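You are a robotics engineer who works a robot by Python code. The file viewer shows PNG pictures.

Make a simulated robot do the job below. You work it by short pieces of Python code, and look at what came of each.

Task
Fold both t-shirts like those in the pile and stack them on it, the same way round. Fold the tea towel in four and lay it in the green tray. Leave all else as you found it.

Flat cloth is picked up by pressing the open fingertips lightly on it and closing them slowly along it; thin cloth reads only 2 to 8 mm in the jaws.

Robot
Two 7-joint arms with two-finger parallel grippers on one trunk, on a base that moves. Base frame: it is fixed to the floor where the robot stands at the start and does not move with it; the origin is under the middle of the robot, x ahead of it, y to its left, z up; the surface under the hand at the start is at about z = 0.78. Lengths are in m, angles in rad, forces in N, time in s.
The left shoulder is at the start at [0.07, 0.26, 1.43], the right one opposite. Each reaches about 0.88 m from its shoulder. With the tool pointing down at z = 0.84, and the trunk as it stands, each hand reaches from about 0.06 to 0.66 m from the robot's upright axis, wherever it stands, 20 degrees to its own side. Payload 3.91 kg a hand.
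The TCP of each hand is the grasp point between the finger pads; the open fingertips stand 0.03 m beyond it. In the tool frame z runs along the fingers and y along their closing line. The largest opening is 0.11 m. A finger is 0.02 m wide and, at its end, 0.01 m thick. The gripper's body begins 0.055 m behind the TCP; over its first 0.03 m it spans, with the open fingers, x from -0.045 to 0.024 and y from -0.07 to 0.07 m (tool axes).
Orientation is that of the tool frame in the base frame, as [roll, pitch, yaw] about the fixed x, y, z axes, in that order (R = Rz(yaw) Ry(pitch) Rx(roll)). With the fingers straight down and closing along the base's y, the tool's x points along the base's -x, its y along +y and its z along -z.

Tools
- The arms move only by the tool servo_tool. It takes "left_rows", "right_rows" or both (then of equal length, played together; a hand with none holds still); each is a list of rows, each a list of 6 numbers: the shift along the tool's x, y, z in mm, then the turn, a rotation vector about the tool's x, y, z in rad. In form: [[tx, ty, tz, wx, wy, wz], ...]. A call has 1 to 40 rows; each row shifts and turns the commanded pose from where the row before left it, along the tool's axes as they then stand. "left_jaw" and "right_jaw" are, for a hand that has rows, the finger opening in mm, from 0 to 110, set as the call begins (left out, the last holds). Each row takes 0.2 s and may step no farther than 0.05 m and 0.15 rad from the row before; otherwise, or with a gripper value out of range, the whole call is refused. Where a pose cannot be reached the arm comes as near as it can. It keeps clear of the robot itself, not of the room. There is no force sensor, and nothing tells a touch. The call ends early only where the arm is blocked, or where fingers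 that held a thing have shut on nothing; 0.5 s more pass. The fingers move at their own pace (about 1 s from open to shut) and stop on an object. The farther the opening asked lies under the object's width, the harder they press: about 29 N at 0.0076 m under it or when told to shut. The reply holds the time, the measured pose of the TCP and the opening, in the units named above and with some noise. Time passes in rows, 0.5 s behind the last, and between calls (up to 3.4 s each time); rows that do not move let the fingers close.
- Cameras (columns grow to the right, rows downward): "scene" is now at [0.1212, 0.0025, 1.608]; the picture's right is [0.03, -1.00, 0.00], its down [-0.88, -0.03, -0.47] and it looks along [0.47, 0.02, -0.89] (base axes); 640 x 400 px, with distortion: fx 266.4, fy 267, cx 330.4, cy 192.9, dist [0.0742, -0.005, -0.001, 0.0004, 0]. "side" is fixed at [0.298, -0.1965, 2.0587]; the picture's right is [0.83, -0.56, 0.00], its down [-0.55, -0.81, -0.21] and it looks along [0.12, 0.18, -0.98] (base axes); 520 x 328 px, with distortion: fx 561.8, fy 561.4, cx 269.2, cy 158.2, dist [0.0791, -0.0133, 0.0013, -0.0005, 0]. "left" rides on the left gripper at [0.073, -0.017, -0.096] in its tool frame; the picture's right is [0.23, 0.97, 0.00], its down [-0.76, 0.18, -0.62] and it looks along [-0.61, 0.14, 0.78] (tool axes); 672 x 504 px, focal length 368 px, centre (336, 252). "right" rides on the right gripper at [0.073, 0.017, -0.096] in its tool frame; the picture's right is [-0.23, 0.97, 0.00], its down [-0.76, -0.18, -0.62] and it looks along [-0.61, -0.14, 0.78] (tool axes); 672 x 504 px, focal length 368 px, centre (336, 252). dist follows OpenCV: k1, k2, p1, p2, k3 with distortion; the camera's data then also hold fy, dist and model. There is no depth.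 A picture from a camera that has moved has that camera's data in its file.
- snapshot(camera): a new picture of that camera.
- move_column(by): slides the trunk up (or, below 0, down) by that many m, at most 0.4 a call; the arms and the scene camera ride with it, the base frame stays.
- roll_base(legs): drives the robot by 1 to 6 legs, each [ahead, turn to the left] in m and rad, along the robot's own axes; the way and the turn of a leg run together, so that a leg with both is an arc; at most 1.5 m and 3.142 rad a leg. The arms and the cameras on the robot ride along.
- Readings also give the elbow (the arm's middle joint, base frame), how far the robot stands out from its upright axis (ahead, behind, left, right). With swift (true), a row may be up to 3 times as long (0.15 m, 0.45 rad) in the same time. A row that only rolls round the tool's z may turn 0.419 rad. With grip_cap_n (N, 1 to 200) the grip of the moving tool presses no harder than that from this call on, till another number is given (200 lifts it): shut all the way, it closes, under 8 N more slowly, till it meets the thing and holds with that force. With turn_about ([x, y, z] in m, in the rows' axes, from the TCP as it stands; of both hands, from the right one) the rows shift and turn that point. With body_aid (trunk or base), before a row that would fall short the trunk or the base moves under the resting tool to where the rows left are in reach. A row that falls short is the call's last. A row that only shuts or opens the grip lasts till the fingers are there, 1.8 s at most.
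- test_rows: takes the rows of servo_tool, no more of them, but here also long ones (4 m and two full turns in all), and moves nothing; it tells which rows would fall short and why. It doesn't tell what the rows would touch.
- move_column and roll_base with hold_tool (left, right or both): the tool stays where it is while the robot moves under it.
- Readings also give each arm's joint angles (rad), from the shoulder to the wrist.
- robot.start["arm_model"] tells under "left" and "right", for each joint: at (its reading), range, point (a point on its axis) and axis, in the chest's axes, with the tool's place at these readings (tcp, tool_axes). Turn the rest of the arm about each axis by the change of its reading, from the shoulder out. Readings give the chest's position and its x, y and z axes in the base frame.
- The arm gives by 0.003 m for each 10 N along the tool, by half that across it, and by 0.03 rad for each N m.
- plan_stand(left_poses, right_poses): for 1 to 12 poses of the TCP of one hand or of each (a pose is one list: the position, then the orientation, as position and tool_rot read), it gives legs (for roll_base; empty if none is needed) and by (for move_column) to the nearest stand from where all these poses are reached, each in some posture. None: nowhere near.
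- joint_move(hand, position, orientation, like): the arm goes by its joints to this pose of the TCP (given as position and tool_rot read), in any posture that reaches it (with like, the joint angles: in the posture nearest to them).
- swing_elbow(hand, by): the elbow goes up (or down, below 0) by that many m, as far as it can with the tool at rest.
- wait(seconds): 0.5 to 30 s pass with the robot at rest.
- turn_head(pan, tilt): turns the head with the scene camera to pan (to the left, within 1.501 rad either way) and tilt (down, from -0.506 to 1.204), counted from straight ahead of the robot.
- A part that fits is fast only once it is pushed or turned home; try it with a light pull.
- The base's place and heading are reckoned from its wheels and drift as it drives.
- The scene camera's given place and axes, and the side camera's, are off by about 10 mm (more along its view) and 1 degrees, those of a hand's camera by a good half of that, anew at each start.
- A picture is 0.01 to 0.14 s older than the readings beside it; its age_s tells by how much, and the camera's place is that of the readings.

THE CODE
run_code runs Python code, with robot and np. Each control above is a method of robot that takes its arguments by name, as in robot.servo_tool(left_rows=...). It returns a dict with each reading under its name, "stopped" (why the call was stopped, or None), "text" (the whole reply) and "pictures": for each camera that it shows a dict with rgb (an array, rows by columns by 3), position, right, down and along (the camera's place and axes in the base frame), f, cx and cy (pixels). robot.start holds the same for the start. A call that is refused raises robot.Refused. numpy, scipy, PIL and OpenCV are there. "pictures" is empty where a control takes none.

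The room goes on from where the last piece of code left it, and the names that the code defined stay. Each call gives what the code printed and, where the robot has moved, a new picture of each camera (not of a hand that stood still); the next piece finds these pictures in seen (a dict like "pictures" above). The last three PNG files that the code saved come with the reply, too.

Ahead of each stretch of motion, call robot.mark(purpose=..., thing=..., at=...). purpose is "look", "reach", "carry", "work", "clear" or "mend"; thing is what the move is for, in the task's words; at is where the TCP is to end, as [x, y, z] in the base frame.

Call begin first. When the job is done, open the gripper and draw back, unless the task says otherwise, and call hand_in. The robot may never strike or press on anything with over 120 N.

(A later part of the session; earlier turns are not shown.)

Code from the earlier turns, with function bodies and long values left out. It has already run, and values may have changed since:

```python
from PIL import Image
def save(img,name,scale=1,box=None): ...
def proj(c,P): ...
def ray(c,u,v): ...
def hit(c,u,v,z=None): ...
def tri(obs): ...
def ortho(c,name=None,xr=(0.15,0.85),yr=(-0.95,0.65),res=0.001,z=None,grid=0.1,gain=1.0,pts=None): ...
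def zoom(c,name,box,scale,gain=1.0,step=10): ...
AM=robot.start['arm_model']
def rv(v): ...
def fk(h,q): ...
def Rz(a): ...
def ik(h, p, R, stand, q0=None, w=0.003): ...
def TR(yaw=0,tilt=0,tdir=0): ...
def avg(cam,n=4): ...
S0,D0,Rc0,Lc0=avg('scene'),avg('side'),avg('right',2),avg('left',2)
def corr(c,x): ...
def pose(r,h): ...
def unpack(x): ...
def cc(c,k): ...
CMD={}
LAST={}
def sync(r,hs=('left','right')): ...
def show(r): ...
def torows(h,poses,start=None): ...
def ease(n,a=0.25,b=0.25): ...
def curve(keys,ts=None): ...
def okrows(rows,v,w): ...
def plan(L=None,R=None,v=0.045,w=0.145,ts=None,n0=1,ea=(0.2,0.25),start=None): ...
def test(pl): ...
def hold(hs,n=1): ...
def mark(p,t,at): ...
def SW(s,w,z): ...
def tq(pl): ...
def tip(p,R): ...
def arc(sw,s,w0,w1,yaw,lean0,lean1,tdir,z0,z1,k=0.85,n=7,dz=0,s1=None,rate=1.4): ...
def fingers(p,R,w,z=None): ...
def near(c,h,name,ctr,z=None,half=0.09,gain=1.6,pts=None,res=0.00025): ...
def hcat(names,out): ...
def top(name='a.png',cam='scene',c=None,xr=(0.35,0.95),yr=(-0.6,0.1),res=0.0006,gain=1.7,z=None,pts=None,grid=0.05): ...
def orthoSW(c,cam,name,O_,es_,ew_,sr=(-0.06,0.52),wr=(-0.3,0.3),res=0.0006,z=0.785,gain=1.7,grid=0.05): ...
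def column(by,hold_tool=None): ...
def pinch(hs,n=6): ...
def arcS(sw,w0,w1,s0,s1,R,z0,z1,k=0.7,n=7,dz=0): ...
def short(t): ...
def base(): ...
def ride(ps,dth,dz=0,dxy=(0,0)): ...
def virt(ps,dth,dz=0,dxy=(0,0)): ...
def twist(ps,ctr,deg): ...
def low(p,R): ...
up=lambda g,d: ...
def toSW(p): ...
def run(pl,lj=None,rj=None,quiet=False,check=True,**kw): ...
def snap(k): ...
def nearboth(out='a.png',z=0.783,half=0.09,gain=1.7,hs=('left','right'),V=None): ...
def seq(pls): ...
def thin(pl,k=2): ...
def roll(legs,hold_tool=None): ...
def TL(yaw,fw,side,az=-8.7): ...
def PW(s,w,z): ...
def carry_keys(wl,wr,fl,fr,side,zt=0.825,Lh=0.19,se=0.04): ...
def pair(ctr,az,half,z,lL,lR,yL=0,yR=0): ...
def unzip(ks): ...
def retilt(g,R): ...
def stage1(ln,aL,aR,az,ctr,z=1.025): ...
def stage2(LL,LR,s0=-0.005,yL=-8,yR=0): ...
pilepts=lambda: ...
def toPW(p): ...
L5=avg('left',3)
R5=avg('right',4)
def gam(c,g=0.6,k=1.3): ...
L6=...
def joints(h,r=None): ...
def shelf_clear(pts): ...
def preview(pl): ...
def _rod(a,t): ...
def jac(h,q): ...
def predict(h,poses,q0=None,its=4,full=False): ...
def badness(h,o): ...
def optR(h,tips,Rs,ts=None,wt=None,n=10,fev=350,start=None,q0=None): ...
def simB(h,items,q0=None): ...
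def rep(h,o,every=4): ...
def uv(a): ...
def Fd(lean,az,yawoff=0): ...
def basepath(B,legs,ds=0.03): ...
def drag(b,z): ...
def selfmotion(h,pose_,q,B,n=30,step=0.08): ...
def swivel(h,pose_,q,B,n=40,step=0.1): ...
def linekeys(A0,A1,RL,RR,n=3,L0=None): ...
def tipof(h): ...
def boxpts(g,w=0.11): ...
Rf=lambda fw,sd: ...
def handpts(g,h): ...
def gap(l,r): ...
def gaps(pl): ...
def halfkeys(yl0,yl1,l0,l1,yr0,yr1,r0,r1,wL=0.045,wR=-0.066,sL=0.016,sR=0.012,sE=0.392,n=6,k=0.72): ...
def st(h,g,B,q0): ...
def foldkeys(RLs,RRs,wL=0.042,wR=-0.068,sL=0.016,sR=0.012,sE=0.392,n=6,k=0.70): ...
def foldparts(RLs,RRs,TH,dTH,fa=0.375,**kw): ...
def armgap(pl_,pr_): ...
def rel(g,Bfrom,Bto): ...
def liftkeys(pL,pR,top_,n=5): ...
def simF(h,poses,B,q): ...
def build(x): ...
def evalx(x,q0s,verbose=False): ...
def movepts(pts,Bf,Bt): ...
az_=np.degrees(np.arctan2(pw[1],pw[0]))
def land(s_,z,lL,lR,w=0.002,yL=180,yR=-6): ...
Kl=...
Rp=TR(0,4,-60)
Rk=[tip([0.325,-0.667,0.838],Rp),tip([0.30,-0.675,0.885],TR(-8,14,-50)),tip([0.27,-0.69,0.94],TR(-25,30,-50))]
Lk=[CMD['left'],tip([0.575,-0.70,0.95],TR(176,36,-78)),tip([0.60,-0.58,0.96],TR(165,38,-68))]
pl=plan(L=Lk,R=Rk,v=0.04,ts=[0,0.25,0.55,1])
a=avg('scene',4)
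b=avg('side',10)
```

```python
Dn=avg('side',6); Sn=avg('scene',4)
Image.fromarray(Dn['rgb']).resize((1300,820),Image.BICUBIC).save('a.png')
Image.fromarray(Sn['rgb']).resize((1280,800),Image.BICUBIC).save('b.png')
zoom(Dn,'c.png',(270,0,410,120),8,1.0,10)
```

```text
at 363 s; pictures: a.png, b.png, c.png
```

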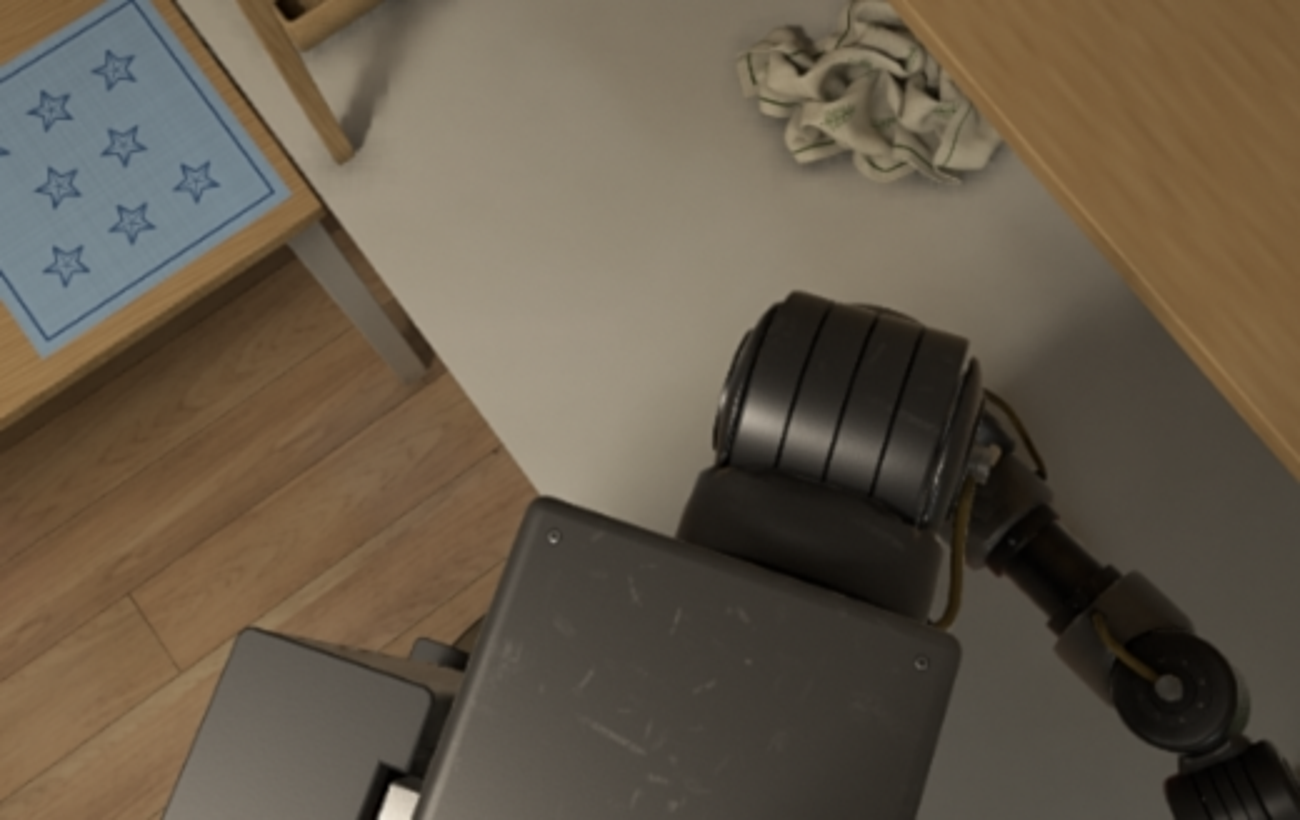

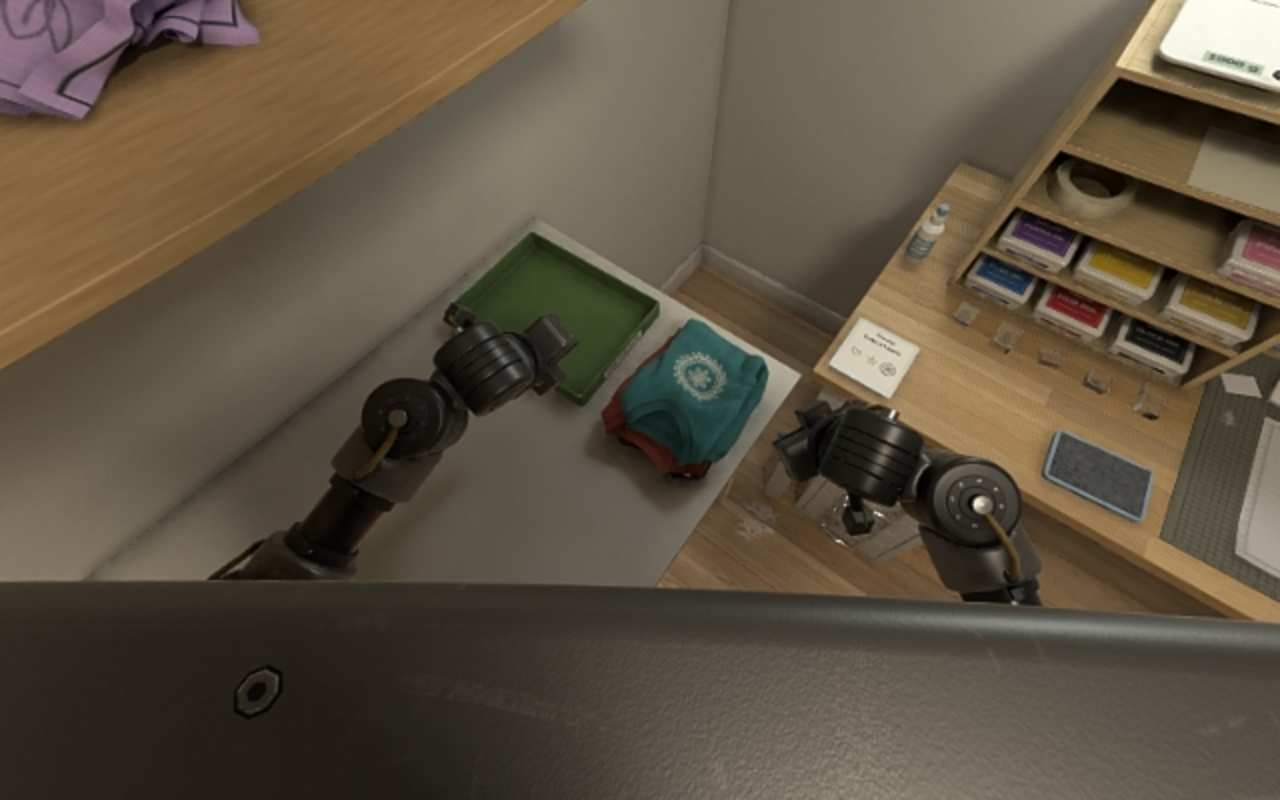

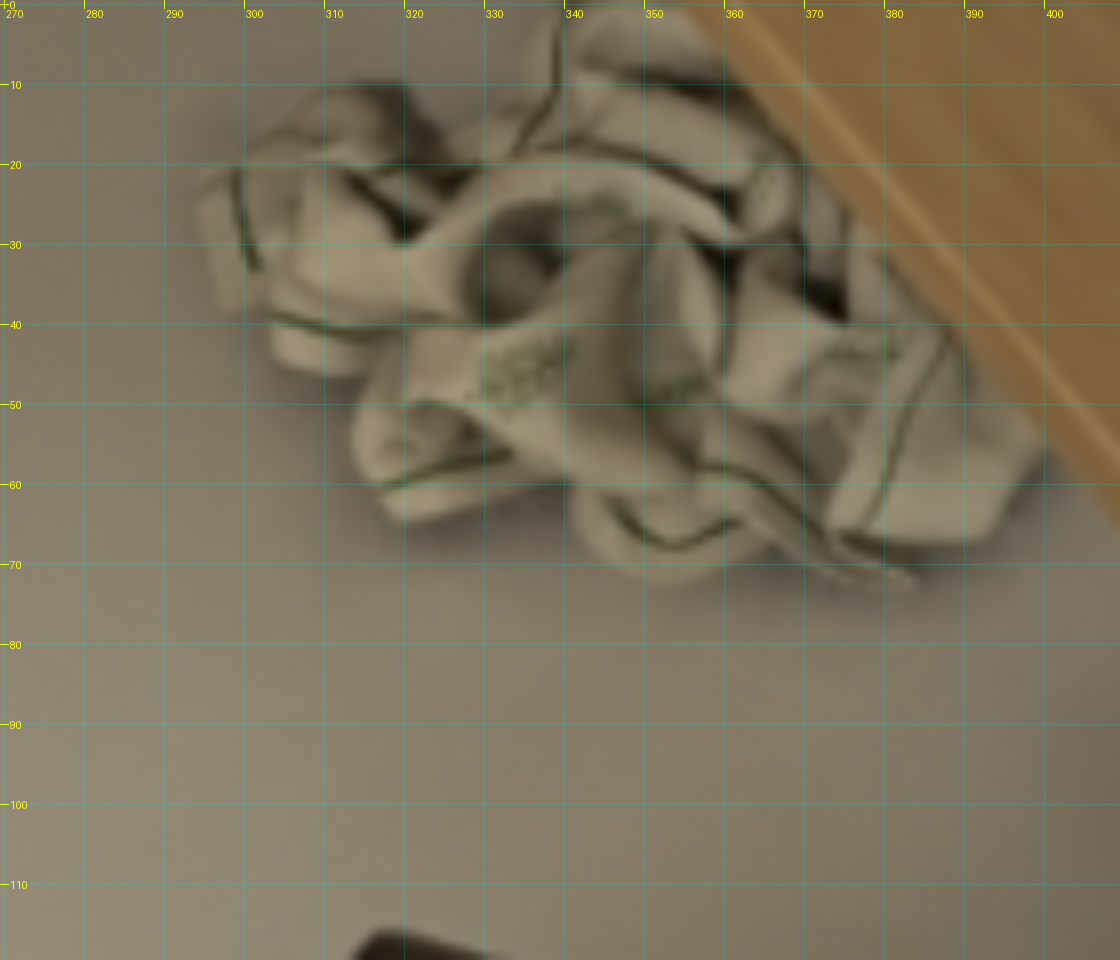

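```python
Image.fromarray(S0['rgb']).resize((1280,800),Image.BICUBIC).save('a.png')
Image.fromarray(D0['rgb']).resize((1300,820),Image.BICUBIC).save('b.png')
print(robot.start['pictures'].keys(), [k for k in robot.start.keys()])
print(LAST.keys())
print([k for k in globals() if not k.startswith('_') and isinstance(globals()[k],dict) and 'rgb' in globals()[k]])
```

```text
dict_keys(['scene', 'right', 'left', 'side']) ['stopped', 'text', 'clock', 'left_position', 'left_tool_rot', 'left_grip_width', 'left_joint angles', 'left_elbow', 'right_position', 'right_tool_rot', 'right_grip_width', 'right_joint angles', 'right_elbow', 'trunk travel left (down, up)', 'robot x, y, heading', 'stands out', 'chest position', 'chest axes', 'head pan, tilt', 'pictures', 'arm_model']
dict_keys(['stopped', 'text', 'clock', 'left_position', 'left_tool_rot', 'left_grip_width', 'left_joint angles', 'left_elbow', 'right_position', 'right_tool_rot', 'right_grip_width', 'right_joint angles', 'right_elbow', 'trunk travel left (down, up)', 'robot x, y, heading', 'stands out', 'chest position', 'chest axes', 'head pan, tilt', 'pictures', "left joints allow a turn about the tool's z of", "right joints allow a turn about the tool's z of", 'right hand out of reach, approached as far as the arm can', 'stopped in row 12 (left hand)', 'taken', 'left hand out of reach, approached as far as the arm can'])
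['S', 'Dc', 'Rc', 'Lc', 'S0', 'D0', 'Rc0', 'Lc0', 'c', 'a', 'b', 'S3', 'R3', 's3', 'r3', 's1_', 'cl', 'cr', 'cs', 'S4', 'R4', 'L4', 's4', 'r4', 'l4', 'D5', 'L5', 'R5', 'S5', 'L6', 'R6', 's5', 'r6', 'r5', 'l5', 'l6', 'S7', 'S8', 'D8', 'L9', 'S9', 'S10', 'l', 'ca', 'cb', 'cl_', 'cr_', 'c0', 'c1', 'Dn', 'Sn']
at 363 s; pictures: a.png, b.png
```

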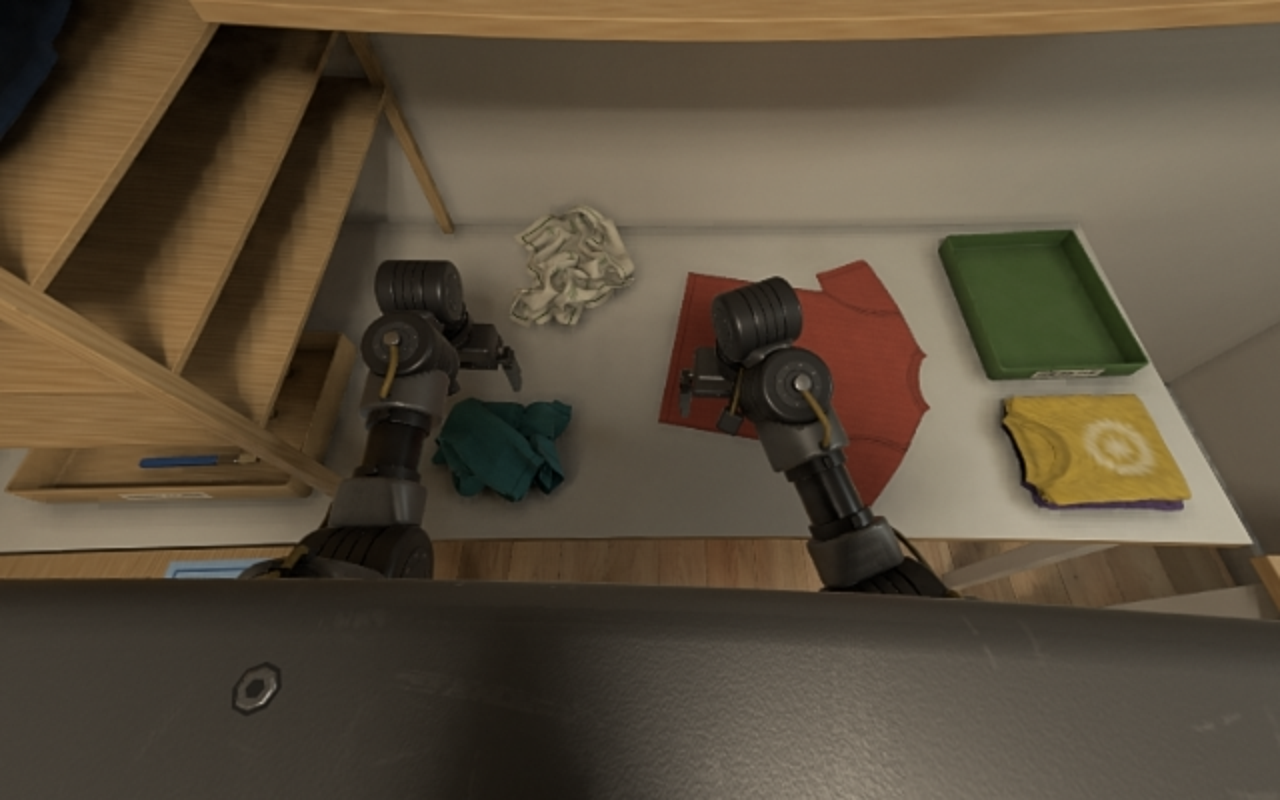

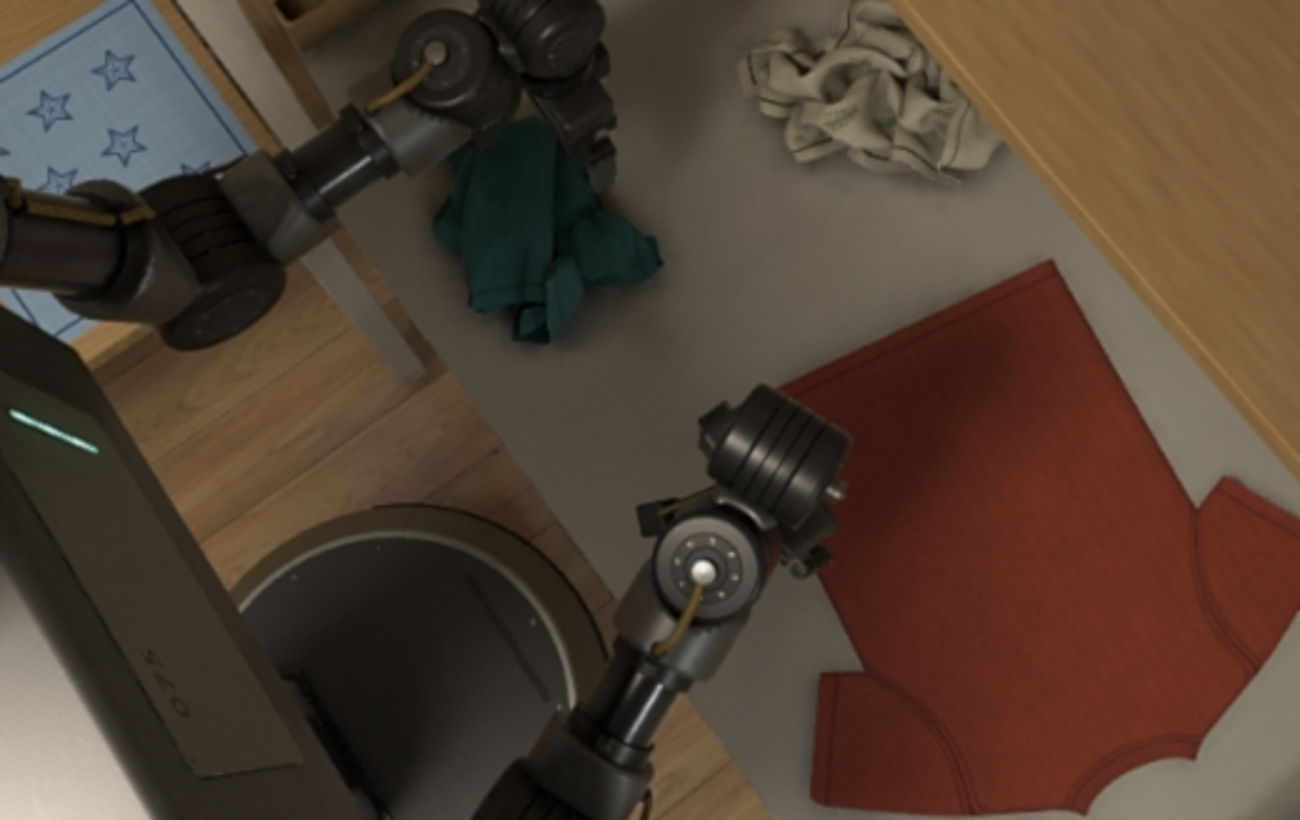

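```python
for k in ['S', 'Dc', 'Rc', 'Lc', 'S0', 'D0', 'Rc0', 'Lc0', 'c', 'a', 'b', 'S3', 'R3', 's3', 'r3', 's1_', 'cl', 'cr', 'cs', 'S4', 'R4', 'L4', 's4', 'r4', 'l4', 'D5', 'L5', 'R5', 'S5', 'L6', 'R6', 's5', 'r6', 'r5', 'l5', 'l6', 'S7', 'S8', 'D8', 'L9', 'S9', 'S10', 'l', 'ca', 'cb', 'cl_', 'cr_', 'c0', 'c1']:
    c_=globals()[k]
    if c_['rgb'].shape[1]!=672: continue
    cc_={kk:np.array(v) if kk in('position','right','down','along') else v for kk,v in c_.items()}
    u=proj(cc_,np.array([0.78,0.17,0.79]))
    if 0<u[0]<672 and 0<u[1]<504: print(k,np.round(u),np.round(cc_['position'],2))
for h in('left','right'): print(h,np.round(AM[h]['range'],2).tolist())
print(LAST['trunk travel left (down, up)'],LAST['head pan, tilt'],LAST['stands out'])
```

```text
Rc [628. 335.] [ 0.37 -0.08  1.06]
Lc [173. 363.] [0.43 0.26 1.01]
Rc0 [628. 335.] [ 0.37 -0.08  1.06]
Lc0 [173. 363.] [0.43 0.26 1.01]
L5 [106. 137.] [0.38 0.12 1.01]
R5 [234. 250.] [ 0.3  -0.16  0.99]
L6 [397. 307.] [0.46 0.34 1.03]
R6 [129. 318.] [0.38 0.05 1.  ]
r6 [128. 322.] [0.37 0.05 1.  ]
r5 [234. 253.] [ 0.3  -0.16  0.98]
l5 [109. 137.] [0.38 0.12 1.01]
l6 [402. 307.] [0.46 0.33 1.02]
cr_ [616. 142.] [ 0.51 -0.16  0.89]
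c1 [360. 467.] [ 0.58 -0.29  0.89]
left [[-1.15, 2.97], [-0.4, 2.57], [-2.57, 2.57], [0.03, 2.51], [-1.47, 1.47], [-2.01, 2.01], [-3.0, 3.0]]
right [[-1.15, 2.97], [-0.4, 2.57], [-2.57, 2.57], [0.03, 2.51], [-1.47, 1.47], [-2.01, 2.01], [-3.0, 3.0]]
[-0.937, 0.003] [0.033, 1.087] [0.54, 0.28, 0.42, 0.42]
at 363 s; pictures: none, as the robot has not moved
```

```python
B0=(*base(),LAST['chest position'][2]); print(B0)
B1=(B0[0],B0[1],0.45,B0[3])
# clearances while turning with frozen arms
for h in('left','right'):
    pts=joints(h) if False else None
q={h:np.array(LAST[h+'_joint angles']) for h in('left','right')}
for th in np.linspace(B0[2],0.45,8):
    o=[]
    for h in q:
        pts=fk(h,q[h])[2]@Rz(th).T+np.array([B0[0],B0[1],B0[3]])
        o.append((np.round(shelf_clear(pts),2).tolist(),np.round(pts[-1],2).tolist()))
    print(round(th,2),o)
```

```text
(np.float64(0.1841), np.float64(-0.2396), np.float64(-0.954), 1.4269)
-0.95 [([0.07, 0.5, 0.23], [0.56, -0.49, 1.09]), ([0.41, 0.83, 0.22], [0.22, -0.63, 1.08])]
-0.75 [([0.09, 0.44, 0.23], [0.6, -0.41, 1.09]), ([0.34, 0.85, 0.22], [0.29, -0.61, 1.08])]
-0.55 [([0.12, 0.37, 0.23], [0.63, -0.32, 1.09]), ([0.28, 0.86, 0.22], [0.37, -0.58, 1.08])]
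-0.35 [([0.12, 0.31, 0.23], [0.64, -0.23, 1.09]), ([0.23, 0.86, 0.22], [0.43, -0.54, 1.08])]
-0.15 [([0.12, 0.27, 0.23], [0.62, -0.14, 1.09]), ([0.19, 0.84, 0.22], [0.49, -0.49, 1.08])]
0.05 [([0.13, 0.23, 0.23], [0.6, -0.05, 1.09]), ([0.16, 0.78, 0.22], [0.53, -0.42, 1.08])]
0.25 [([0.14, 0.22, 0.23], [0.55, 0.02, 1.09]), ([0.14, 0.72, 0.22], [0.56, -0.35, 1.08])]
0.45 [([0.17, 0.22, 0.23], [0.49, 0.09, 1.09]), ([0.14, 0.65, 0.22], [0.57, -0.27, 1.08])]
at 363 s; pictures: none, as the robot has not moved
```

```python
mark('reach','tea towel',[0.57,0.11,0.99])
roll([[0,0.45-base()[2]]])
Sn=avg('scene',6)
u=proj(cc(Sn,'scene'),np.array([0.8,0.17,0.79])); print(u)
zoom(Sn,'a.png',(int(u[0])-55,int(u[1])-45,int(u[0])+55,int(u[1])+45),9,1.3,10)
```

```text
t 367.0 stopped None base [0.1804, -0.2387, 0.474] chest z 1.4269
  left [0.5627 0.1209 0.9849] w 0.0355 err [0. 0. 0.] [0. 0. 0.] elbow [0.151, 0.136, 1.0641] q [ 0.12  0.27 -0.47  1.95 -0.35 -1.27 -1.53]
  right [ 0.6299 -0.2247  0.9669] w 0.0401 err [0. 0. 0.] [0. 0. 0.] elbow [0.41, -0.523, 1.06] q [-0.08  0.28 -0.3   2.15 -0.77 -1.44  0.66]
[309.0771 151.6527]
at 367 s; pictures: scene, right, left, side, a.png
```

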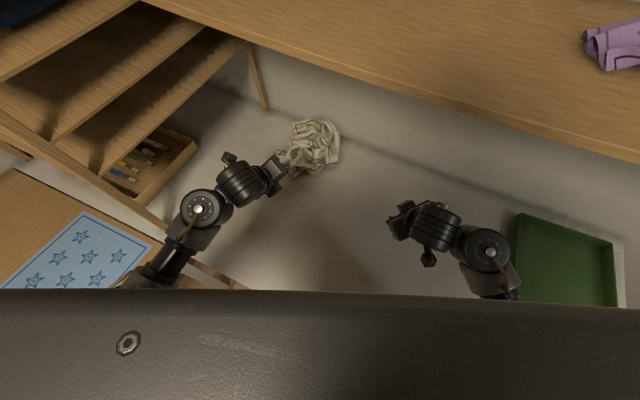

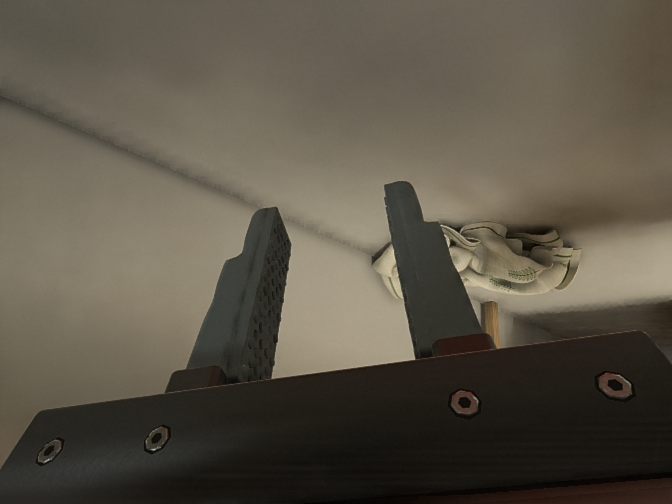

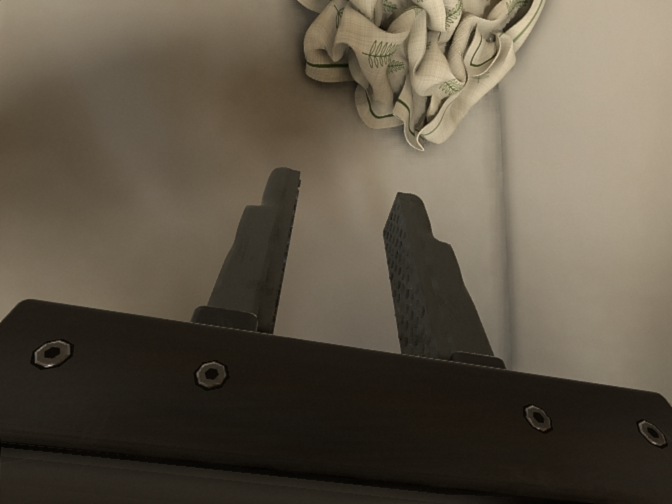

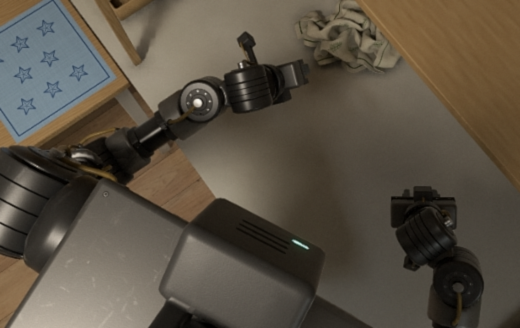

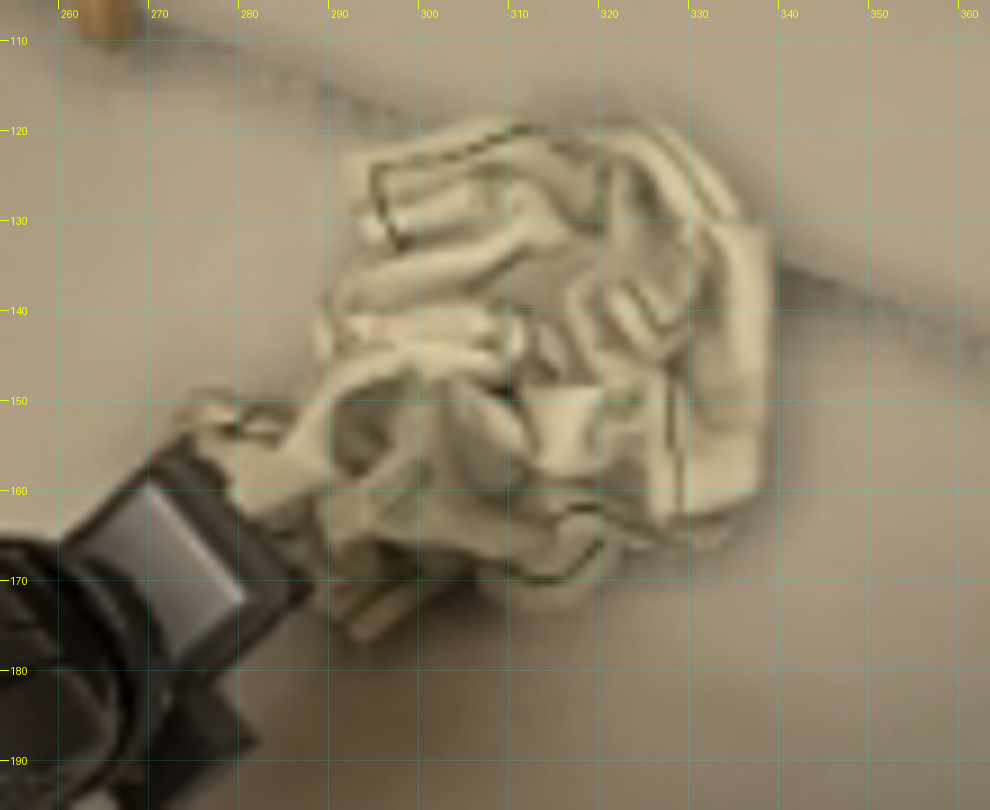

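```python
RA=avg('right',6); LA=avg('left',6); SA=Sn; DA=avg('side',4)
zoom(RA,'a.png',(285,0,560,165),4.6,1.4,20)
c_=dict(LA); c_['rgb']=LA['rgb']
zoom(LA,'b.png',(360,205,600,320),5.4,1.5,20)
Image.open('b.png').rotate(180).save('b.png')
```

```text
at 367 s; pictures: a.png, b.png
```

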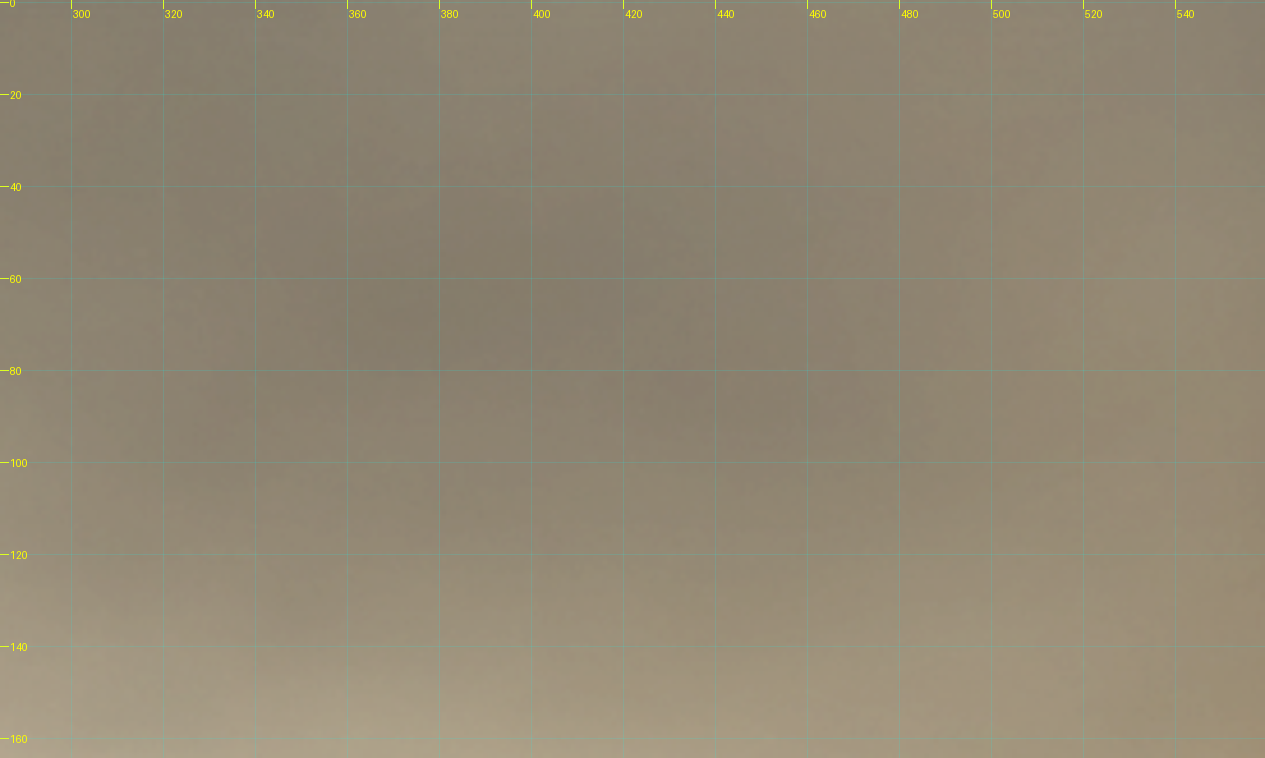

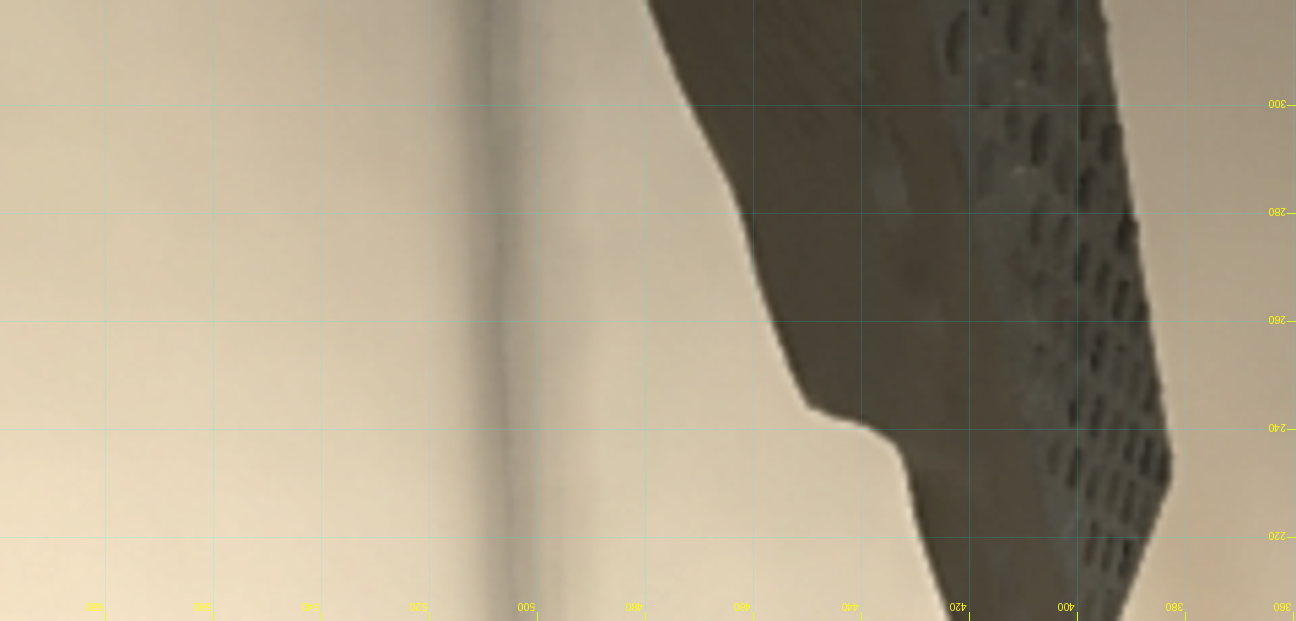

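```python
def crop(c,name,box,scale,gain=1.4,rot=0):
    img=np.clip(c['rgb'].astype(float)*gain,0,255).astype(np.uint8)
    im=Image.fromarray(img).crop(box); im=im.resize((int(im.width*scale),int(im.height*scale)),Image.LANCZOS).rotate(rot,expand=True); im.save(name)
zoom(LA,'a.png',(285,0,560,165),4.6,1.4,20)
crop(RA,'b.png',(360,205,600,320),5.4,1.5,180)
```

```text
at 367 s; pictures: a.png, b.png
```

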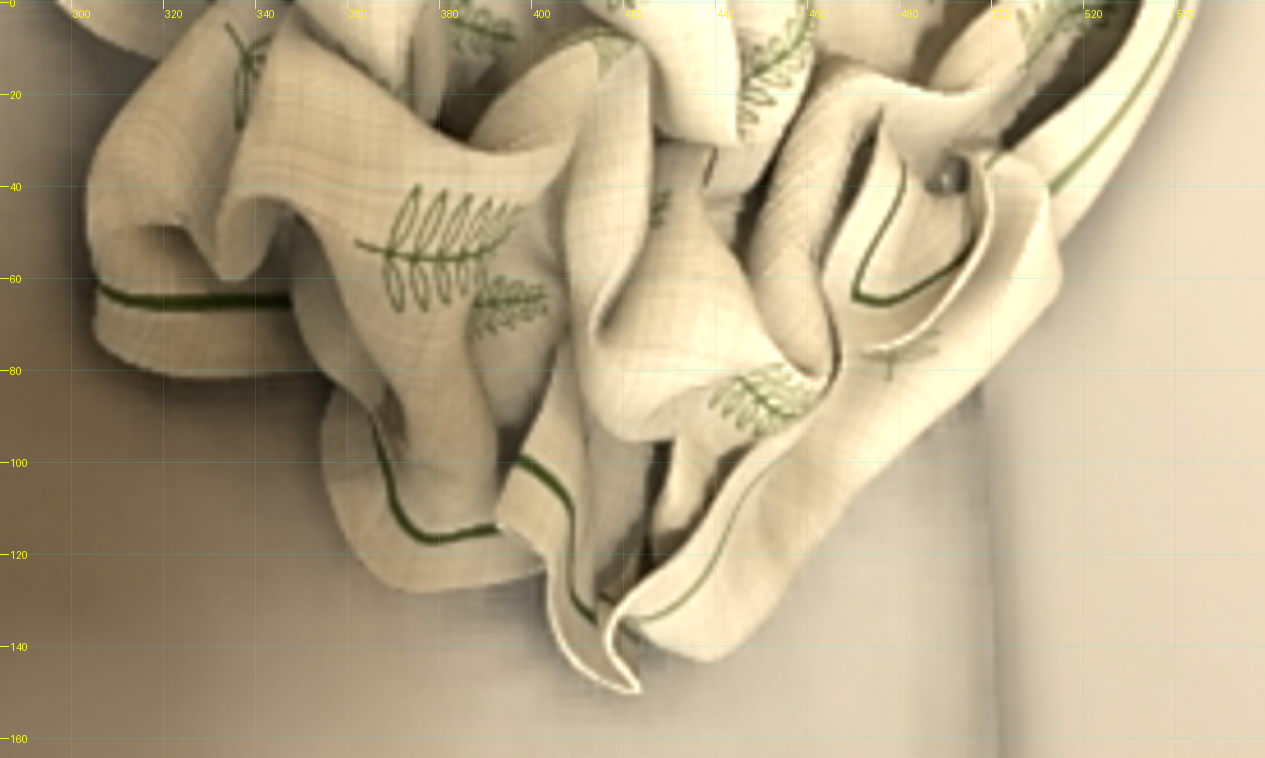

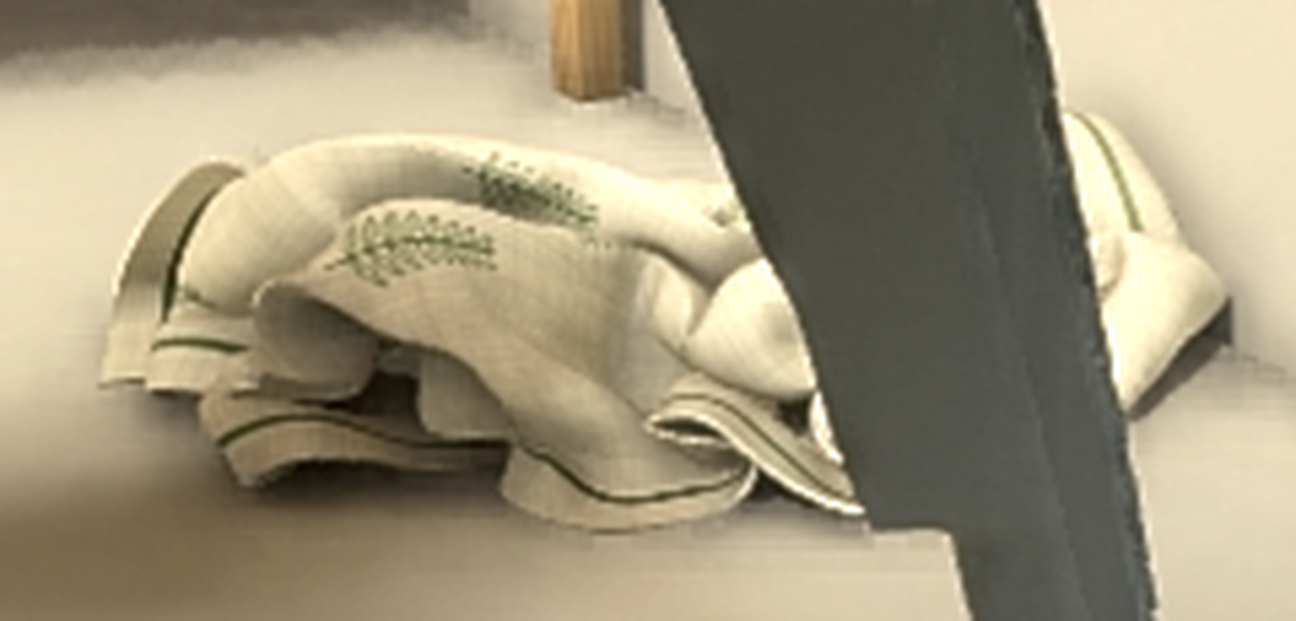

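```python
cL=cc(LA,'left'); cS=cc(SA,'scene'); cD=cc(DA,'side'); cR=cc(RA,'right')
for z in(0.79,0.80,0.81,0.82,0.83):
    p=hit(cL,470,63,z); print(z,np.round(p,3),np.round(proj(cS,p),1),np.round(proj(cD,p),1))
for z in(0.79,0.80,0.81,0.82,0.83):
    p=hit(cS,295.3,124,z); print(z,np.round(p,3),np.round(proj(cD,p),1), np.round(proj(cc(L6,'left'),p),1),np.round(proj(cc(L5,'left'),p),1))
crop(L6,'a.png',(310,230,500,380),6,1.4)
crop(R5,'b.png',(160,190,310,310),7,1.4)
crop(L5,'c.png',(20,60,200,210),6,1.4)
```

```text
0.79 [0.879 0.125 0.79 ] [329.5 141.9] [392.7  33.4]
0.8 [0.866 0.127 0.8  ] [327.5 142.4] [388.7  33.8]
0.81 [0.853 0.129 0.81 ] [325.4 142.8] [384.7  34.3]
0.82 [0.84  0.131 0.82 ] [323.2 143.3] [380.6  34.7]
0.83 [0.827 0.133 0.83 ] [321.  143.8] [376.5  35.2]
0.79 [0.89  0.288 0.79 ] [356.4 -19.7] [537.6 320.3] [145.3 223.8]
0.8 [0.882 0.282 0.8  ] [356.  -18.5] [533.2 326.6] [140.3 225.8]
0.81 [0.875 0.276 0.81 ] [355.6 -17.3] [528.6 333.1] [135.1 228. ]
0.82 [0.868 0.27  0.82 ] [355.2 -16.1] [523.8 339.8] [129.6 230.3]
0.83 [0.86  0.264 0.83 ] [354.8 -14.8] [518.9 346.9] [123.7 232.8]
at 367 s; pictures: a.png, b.png, c.png
```

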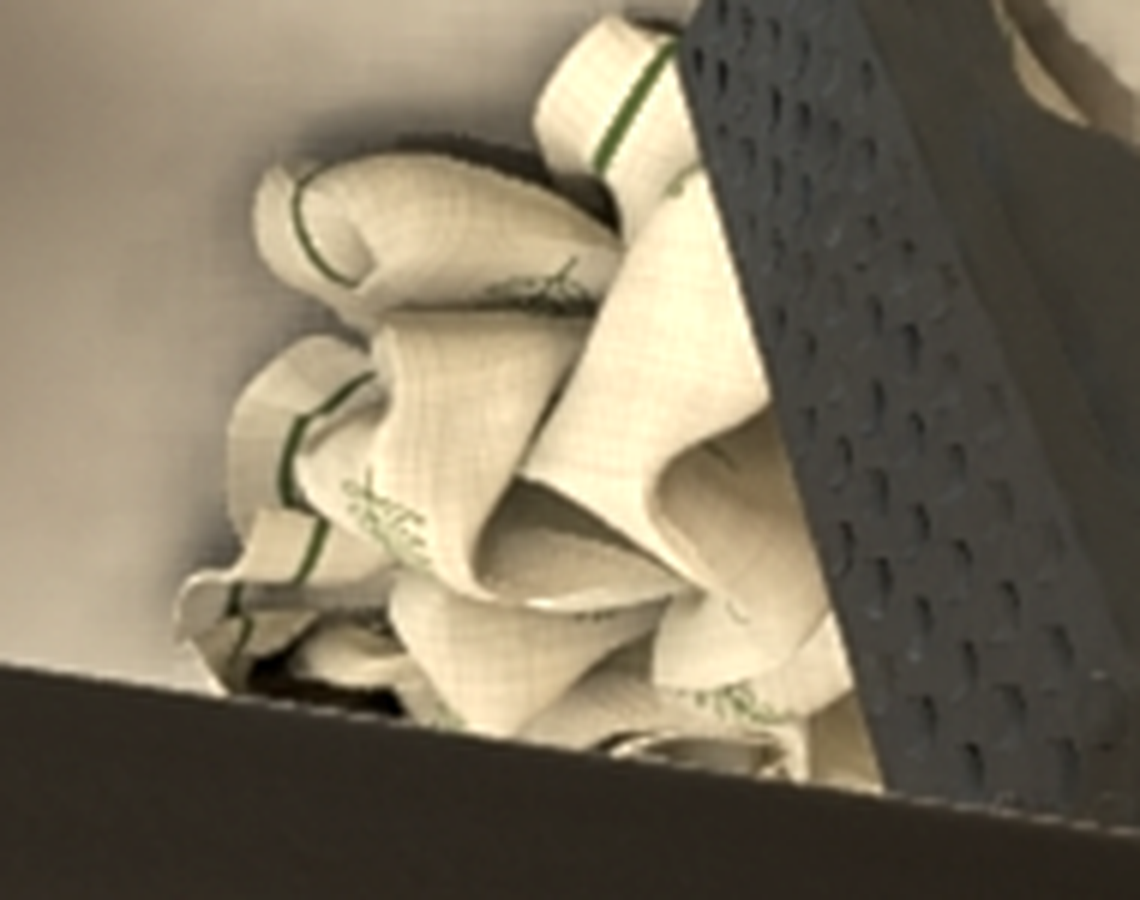

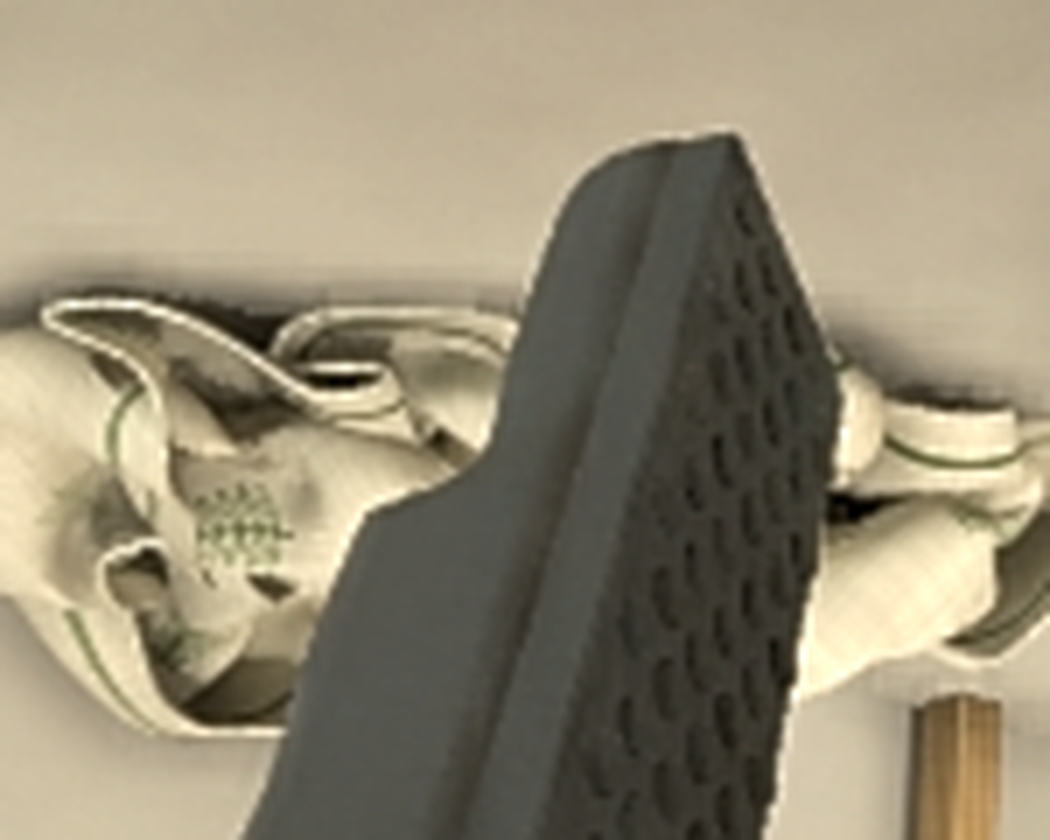

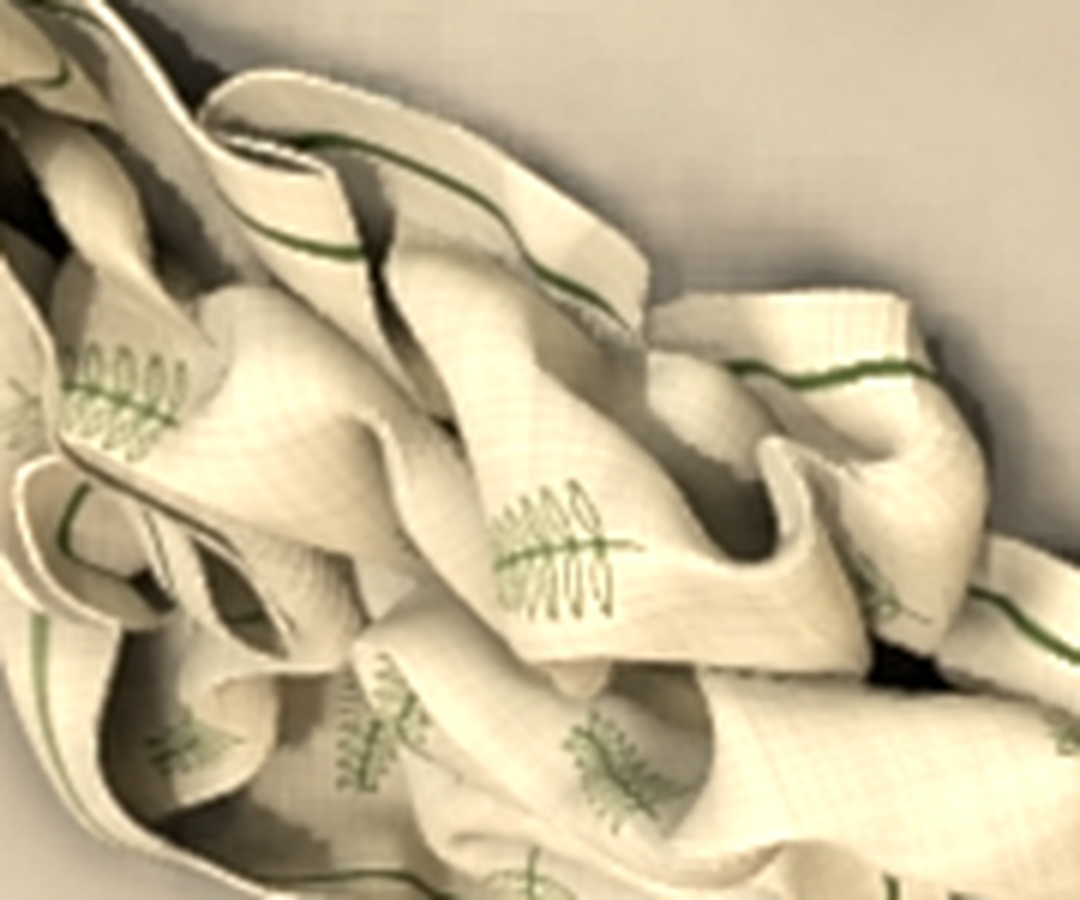

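```python
def camof(h,g):
    p,R=g; s=-1 if h=='left' else 1
    return dict(position=p+R@np.array([0.073,0.017*s,-0.096]),right=R@np.array([-0.23*s,0.97,0]),down=R@np.array([-0.76,-0.18*s,-0.62]),along=R@np.array([-0.61,-0.14*s,0.78]),f=368,cx=336,cy=252)
POI=np.array([[0.69,0.25,0.785],[0.72,0.30,0.79],[0.77,0.29,0.79],[0.875,0.29,0.81],[0.92,0.2,0.81],[0.795,0.06,0.785],[0.70,0.19,0.785],[0.8,0.2,0.81]])
for p_,R_ in [((0.68,0.25,0.94),TR(-60,20,20)),((0.68,0.25,0.94),TR(-75,20,20)),((0.72,0.26,0.95),TR(-70,20,30)),((0.70,0.25,0.95),TR(-40,15,20)),((0.72,0.25,0.95),TR(-90,25,45))]:
    g=tip(p_,R_); c_=camof('left',g); print(np.round(c_['position'],3)); print(np.round(proj(c_,POI)).astype(int).tolist())
    pl=plan(L=[g]); preview(pl); print(len(pl['left']),short(tq(pl))[:150])
```

```text
[0.59  0.291 1.048]
[[275, 73], [355, 43], [387, 98], [461, 174], [415, 252], [244, 283], [238, 146], [343, 209]]
  left q [ 0.52 -0.03 -0.05  1.26 -0.18 -1.43 -1.28] elbow [0.32 0.11 1.11] clear shelf/rack/table [0.108 0.14  0.221] q6 min -1.43
9 every row is in reach
[0.605 0.302 1.055]
[[273, 90], [343, 39], [390, 84], [489, 140], [459, 231], [296, 296], [256, 168], [372, 204]]
  left q [ 0.52 -0.01 -0.05  1.26 -0.32 -1.42 -1.41] elbow [0.32 0.12 1.11] clear shelf/rack/table [0.108 0.139 0.221] q6 min -1.43
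7 every row is in reach
[0.642 0.301 1.067]
[[211, 79], [285, 33], [336, 85], [437, 151], [410, 243], [239, 302], [194, 160], [317, 207]]
  left q [ 0.66 -0.   -0.18  1.06 -0.18 -1.37 -1.35] elbow [0.36 0.14 1.15] clear shelf/rack/table [0.098 0.145 0.223] q6 min -1.4
8 every row is in reach
[0.604 0.273 1.058]
[[282, 31], [369, 36], [380, 104], [422, 204], [356, 265], [175, 239], [219, 90], [303, 195]]
  left q [ 0.63 -0.07 -0.07  1.11  0.03 -1.48 -1.1 ] elbow [0.36 0.11 1.14] clear shelf/rack/table [0.092 0.136 0.222] q6 min -1.5
12 every row is in reach
[0.663 0.283 1.081]
[[219, 138], [267, 73], [330, 101], [452, 125], [462, 228], [313, 341], [227, 216], [352, 221]]
  left q [ 0.66  0.07 -0.44  1.12 -0.21 -1.35 -1.46] elbow [0.35 0.15 1.14] clear shelf/rack/table [0.105 0.167 0.225] q6 min -1.38
6 every row is in reach
at 367 s; pictures: scene, side
```

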